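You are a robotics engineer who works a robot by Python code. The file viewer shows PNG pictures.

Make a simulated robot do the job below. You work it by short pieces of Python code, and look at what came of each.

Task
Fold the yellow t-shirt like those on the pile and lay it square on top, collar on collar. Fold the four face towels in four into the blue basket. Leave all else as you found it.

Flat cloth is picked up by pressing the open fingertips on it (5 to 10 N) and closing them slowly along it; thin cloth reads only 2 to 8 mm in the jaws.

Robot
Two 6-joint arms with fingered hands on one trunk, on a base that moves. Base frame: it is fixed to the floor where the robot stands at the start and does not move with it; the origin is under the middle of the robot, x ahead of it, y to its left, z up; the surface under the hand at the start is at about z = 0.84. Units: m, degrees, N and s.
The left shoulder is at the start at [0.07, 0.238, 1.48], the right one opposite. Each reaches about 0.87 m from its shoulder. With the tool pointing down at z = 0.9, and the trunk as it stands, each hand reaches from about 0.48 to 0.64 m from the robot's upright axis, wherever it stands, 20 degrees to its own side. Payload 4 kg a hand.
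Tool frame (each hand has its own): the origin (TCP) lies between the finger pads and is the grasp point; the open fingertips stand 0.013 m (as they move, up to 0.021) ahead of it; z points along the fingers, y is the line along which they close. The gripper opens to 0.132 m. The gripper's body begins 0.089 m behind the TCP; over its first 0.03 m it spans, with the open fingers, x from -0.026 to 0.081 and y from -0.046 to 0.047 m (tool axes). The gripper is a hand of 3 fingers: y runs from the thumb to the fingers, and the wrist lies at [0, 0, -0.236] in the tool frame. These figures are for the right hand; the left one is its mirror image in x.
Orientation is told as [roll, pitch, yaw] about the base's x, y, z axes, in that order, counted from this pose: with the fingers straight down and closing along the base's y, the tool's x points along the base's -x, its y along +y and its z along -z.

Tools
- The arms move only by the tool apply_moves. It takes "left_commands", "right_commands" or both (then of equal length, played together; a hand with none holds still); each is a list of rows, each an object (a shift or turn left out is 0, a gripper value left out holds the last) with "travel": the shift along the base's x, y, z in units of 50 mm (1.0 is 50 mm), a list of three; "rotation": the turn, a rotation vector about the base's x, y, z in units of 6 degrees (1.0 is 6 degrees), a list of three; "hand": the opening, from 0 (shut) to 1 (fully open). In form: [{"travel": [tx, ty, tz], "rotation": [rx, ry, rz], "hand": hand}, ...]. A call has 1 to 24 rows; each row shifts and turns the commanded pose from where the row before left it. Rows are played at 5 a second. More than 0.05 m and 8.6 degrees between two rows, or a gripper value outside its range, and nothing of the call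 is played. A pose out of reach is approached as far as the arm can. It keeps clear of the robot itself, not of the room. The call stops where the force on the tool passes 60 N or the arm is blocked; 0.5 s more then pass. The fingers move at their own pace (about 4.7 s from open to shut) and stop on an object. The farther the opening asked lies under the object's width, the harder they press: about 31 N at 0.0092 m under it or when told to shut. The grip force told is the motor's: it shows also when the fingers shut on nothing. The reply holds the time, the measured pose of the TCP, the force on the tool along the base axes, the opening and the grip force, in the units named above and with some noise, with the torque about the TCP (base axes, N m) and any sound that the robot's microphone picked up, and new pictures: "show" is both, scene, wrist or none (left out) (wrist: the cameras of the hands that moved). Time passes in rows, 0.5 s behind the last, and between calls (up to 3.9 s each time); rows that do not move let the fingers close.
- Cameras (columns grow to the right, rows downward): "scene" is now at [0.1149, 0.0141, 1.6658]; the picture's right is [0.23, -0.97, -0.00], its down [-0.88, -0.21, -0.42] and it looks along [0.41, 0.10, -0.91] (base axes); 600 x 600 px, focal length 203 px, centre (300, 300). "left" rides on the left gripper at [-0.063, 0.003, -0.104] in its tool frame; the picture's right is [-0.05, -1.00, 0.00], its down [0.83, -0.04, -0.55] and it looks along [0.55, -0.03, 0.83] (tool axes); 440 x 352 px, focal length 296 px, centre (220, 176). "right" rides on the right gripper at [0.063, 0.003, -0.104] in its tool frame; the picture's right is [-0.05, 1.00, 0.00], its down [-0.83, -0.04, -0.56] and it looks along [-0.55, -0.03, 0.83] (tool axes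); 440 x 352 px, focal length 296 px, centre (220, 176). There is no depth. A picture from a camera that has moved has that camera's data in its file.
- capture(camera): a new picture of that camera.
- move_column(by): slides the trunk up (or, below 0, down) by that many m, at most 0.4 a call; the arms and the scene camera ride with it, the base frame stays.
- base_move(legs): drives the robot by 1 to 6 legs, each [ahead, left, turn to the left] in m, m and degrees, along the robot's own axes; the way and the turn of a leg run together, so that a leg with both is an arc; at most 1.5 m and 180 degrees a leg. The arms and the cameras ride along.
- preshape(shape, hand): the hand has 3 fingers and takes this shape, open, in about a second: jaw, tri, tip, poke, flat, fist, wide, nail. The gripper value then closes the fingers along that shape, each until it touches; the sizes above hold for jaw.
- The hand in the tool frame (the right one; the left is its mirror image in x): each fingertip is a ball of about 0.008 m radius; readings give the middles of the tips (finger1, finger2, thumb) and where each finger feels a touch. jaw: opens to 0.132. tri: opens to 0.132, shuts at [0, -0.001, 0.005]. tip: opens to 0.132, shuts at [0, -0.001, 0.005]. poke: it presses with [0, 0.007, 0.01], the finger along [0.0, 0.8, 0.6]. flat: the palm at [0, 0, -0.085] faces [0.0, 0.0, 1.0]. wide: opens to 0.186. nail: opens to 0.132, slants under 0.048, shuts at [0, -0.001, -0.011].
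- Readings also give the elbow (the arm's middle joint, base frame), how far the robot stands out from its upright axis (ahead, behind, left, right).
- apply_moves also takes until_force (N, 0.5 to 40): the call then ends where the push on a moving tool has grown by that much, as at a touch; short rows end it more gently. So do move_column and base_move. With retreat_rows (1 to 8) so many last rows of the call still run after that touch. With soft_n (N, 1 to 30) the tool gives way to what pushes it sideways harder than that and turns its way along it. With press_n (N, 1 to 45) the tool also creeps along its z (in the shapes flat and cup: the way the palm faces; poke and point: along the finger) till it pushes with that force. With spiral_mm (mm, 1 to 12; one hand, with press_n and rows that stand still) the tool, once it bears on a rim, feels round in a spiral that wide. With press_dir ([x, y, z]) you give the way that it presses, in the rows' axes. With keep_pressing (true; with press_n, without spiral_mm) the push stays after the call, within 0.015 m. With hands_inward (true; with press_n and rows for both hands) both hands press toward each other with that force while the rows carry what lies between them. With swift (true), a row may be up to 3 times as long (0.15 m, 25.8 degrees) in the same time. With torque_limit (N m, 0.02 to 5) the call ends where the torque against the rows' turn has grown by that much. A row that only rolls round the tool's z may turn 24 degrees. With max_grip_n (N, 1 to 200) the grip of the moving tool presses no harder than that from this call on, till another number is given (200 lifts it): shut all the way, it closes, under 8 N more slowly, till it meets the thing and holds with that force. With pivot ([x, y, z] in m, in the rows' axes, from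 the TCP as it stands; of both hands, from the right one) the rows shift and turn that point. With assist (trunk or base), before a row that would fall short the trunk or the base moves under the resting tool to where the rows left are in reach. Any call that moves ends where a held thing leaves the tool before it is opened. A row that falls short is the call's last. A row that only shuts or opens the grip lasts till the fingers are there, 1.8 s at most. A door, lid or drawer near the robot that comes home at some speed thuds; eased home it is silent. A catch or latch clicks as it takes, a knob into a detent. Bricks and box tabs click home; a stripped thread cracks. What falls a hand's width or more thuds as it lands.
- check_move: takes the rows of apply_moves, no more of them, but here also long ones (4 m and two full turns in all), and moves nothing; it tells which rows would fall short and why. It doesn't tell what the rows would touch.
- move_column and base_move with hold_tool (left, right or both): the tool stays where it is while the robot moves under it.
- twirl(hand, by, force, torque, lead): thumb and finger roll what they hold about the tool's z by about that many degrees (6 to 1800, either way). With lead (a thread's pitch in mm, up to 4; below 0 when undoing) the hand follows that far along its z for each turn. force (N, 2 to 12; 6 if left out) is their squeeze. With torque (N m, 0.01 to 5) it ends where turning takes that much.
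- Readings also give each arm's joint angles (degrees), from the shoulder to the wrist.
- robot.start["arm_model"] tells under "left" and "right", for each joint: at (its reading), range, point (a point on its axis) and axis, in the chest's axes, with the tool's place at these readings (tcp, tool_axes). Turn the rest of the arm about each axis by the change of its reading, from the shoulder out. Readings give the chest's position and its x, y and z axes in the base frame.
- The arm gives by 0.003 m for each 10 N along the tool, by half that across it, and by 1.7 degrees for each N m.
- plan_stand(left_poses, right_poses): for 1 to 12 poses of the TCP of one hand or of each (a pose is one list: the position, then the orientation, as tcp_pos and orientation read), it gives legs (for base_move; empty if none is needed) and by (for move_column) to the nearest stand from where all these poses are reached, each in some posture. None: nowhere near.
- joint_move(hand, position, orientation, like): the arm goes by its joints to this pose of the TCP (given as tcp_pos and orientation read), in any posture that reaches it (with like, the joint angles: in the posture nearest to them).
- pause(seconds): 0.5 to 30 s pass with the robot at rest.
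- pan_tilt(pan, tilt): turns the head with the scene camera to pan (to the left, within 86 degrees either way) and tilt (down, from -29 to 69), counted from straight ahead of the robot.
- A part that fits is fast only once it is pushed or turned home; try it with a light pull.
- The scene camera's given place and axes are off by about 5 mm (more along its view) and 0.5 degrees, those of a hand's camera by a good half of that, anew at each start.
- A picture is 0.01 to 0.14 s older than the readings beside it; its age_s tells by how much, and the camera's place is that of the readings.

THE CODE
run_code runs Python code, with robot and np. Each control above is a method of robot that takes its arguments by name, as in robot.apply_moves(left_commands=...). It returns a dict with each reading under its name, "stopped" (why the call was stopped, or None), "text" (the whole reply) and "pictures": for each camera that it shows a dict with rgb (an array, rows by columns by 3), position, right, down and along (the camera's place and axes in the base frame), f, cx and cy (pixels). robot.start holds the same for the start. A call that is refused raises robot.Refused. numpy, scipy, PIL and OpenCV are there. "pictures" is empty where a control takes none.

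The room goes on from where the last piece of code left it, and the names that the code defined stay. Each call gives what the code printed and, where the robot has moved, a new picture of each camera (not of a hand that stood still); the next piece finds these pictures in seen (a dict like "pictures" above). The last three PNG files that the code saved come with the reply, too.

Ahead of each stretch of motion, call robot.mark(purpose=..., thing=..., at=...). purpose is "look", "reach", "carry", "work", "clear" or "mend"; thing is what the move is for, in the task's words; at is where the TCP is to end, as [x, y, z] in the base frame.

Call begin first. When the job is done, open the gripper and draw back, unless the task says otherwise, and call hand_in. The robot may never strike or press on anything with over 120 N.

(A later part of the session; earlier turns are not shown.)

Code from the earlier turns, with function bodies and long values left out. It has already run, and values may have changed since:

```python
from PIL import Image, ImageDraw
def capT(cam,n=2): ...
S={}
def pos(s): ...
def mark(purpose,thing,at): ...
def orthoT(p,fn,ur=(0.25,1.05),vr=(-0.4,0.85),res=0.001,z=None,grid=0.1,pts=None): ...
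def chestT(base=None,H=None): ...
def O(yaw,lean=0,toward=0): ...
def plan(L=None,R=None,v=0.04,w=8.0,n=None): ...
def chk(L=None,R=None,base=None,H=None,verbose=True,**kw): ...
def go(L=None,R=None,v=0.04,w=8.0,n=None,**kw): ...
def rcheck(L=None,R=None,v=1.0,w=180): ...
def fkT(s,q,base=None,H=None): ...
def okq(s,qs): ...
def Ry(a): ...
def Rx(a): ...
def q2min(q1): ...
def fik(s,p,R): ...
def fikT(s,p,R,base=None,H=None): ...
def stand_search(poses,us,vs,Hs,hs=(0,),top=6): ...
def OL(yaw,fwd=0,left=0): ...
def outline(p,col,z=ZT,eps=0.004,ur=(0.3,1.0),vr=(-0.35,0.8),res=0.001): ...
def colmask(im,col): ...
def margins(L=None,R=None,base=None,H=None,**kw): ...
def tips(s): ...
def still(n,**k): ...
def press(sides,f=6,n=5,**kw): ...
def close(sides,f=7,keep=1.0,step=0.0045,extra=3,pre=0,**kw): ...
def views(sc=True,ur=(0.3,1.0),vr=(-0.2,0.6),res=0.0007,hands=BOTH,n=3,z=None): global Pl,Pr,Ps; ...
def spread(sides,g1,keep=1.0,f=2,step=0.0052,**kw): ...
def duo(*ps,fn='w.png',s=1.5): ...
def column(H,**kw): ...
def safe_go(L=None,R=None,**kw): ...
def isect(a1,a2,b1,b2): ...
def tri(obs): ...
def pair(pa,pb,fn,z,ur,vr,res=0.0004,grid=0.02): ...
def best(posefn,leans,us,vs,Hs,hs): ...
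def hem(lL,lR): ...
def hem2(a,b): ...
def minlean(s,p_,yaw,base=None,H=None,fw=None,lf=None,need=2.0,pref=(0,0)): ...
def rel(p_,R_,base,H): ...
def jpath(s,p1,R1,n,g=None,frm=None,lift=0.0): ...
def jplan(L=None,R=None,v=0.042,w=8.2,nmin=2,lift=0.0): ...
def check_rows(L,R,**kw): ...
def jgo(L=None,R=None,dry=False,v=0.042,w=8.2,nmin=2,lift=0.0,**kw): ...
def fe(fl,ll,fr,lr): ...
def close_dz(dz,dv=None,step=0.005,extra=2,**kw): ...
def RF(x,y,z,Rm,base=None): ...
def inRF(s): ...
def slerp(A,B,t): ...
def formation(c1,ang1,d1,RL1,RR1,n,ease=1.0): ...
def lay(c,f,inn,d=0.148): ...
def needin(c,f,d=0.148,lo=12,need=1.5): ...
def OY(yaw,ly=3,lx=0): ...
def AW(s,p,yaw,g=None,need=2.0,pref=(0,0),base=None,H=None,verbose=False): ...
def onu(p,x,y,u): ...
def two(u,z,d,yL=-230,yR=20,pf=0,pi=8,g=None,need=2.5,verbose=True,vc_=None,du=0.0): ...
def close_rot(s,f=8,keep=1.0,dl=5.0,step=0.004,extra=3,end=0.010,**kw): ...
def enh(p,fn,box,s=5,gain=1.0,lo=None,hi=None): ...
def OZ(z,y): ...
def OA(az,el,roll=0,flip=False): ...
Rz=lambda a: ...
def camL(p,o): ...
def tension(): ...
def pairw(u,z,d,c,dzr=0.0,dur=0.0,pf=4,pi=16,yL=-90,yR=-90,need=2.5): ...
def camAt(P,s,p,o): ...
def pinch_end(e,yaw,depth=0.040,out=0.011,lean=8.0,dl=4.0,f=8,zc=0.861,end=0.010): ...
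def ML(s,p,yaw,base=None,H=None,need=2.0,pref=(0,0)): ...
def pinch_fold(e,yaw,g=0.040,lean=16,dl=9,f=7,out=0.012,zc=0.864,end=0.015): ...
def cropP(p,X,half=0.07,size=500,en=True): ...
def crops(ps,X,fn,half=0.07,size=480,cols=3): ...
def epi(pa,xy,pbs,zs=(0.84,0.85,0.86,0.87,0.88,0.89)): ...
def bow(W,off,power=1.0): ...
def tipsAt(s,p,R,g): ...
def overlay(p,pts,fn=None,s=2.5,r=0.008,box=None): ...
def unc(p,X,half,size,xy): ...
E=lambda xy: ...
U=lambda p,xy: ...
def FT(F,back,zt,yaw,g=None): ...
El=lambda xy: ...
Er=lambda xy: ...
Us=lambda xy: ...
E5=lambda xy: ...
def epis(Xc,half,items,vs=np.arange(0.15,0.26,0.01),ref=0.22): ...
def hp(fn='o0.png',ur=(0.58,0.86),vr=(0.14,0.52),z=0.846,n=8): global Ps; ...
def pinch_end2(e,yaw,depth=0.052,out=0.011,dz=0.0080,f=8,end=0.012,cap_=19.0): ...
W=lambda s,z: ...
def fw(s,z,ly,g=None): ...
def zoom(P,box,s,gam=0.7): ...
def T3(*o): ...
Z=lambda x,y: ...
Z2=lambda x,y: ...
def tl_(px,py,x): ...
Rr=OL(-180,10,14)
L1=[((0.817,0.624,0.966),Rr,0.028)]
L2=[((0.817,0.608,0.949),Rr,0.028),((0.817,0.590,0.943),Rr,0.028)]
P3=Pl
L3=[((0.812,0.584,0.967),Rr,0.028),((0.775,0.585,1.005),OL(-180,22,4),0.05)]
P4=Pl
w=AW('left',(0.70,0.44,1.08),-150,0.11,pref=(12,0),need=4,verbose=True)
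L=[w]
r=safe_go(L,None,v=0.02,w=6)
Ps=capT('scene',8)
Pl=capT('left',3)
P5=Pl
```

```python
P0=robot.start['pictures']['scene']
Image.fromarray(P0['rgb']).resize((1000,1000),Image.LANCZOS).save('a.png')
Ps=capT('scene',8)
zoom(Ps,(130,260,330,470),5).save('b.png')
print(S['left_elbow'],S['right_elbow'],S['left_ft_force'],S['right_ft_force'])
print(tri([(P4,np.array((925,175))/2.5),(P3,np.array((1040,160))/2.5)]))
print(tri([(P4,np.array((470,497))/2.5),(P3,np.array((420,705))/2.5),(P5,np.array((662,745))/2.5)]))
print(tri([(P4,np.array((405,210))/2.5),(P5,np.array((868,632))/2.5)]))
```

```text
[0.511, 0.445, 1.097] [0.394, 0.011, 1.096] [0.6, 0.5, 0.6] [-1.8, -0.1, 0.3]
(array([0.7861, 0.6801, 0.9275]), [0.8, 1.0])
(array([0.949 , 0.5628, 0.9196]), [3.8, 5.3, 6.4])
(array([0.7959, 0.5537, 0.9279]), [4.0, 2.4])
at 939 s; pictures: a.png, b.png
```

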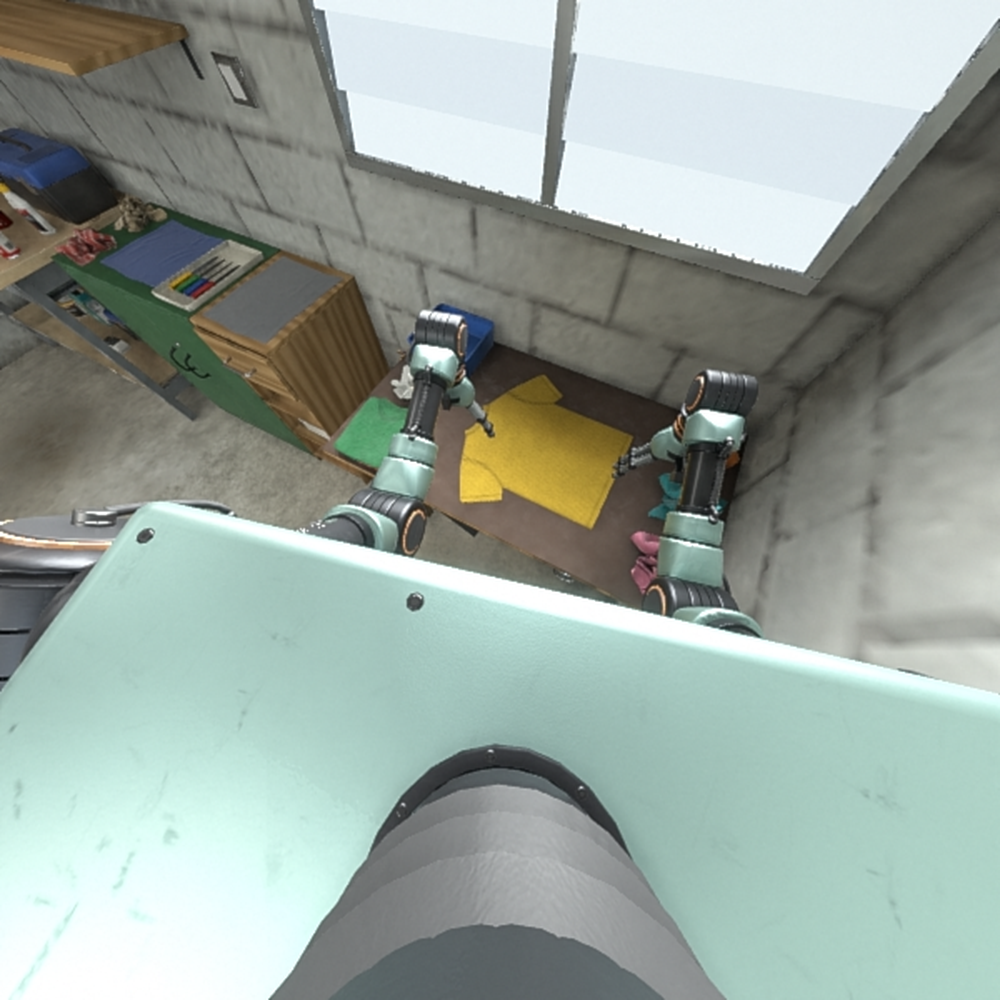

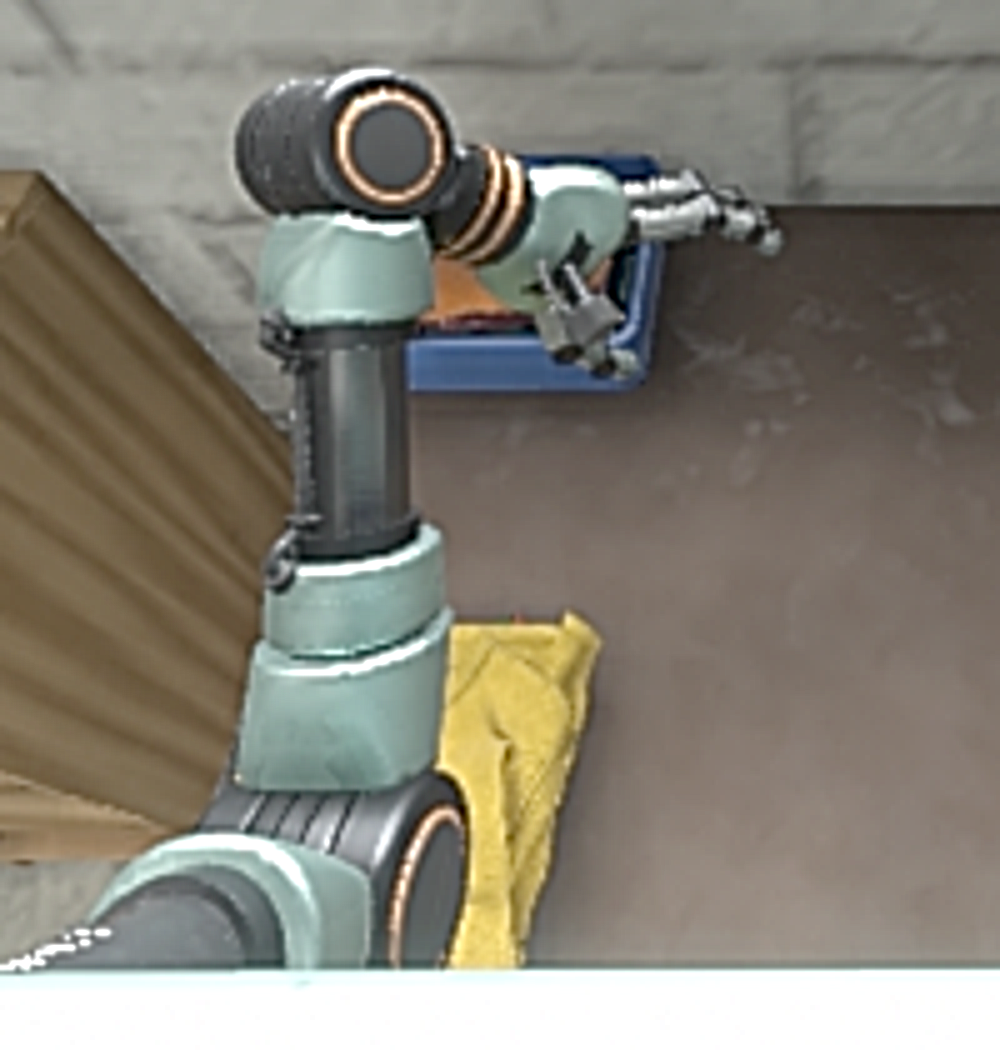

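Request:
hand_in()

```text
Handed in.
```

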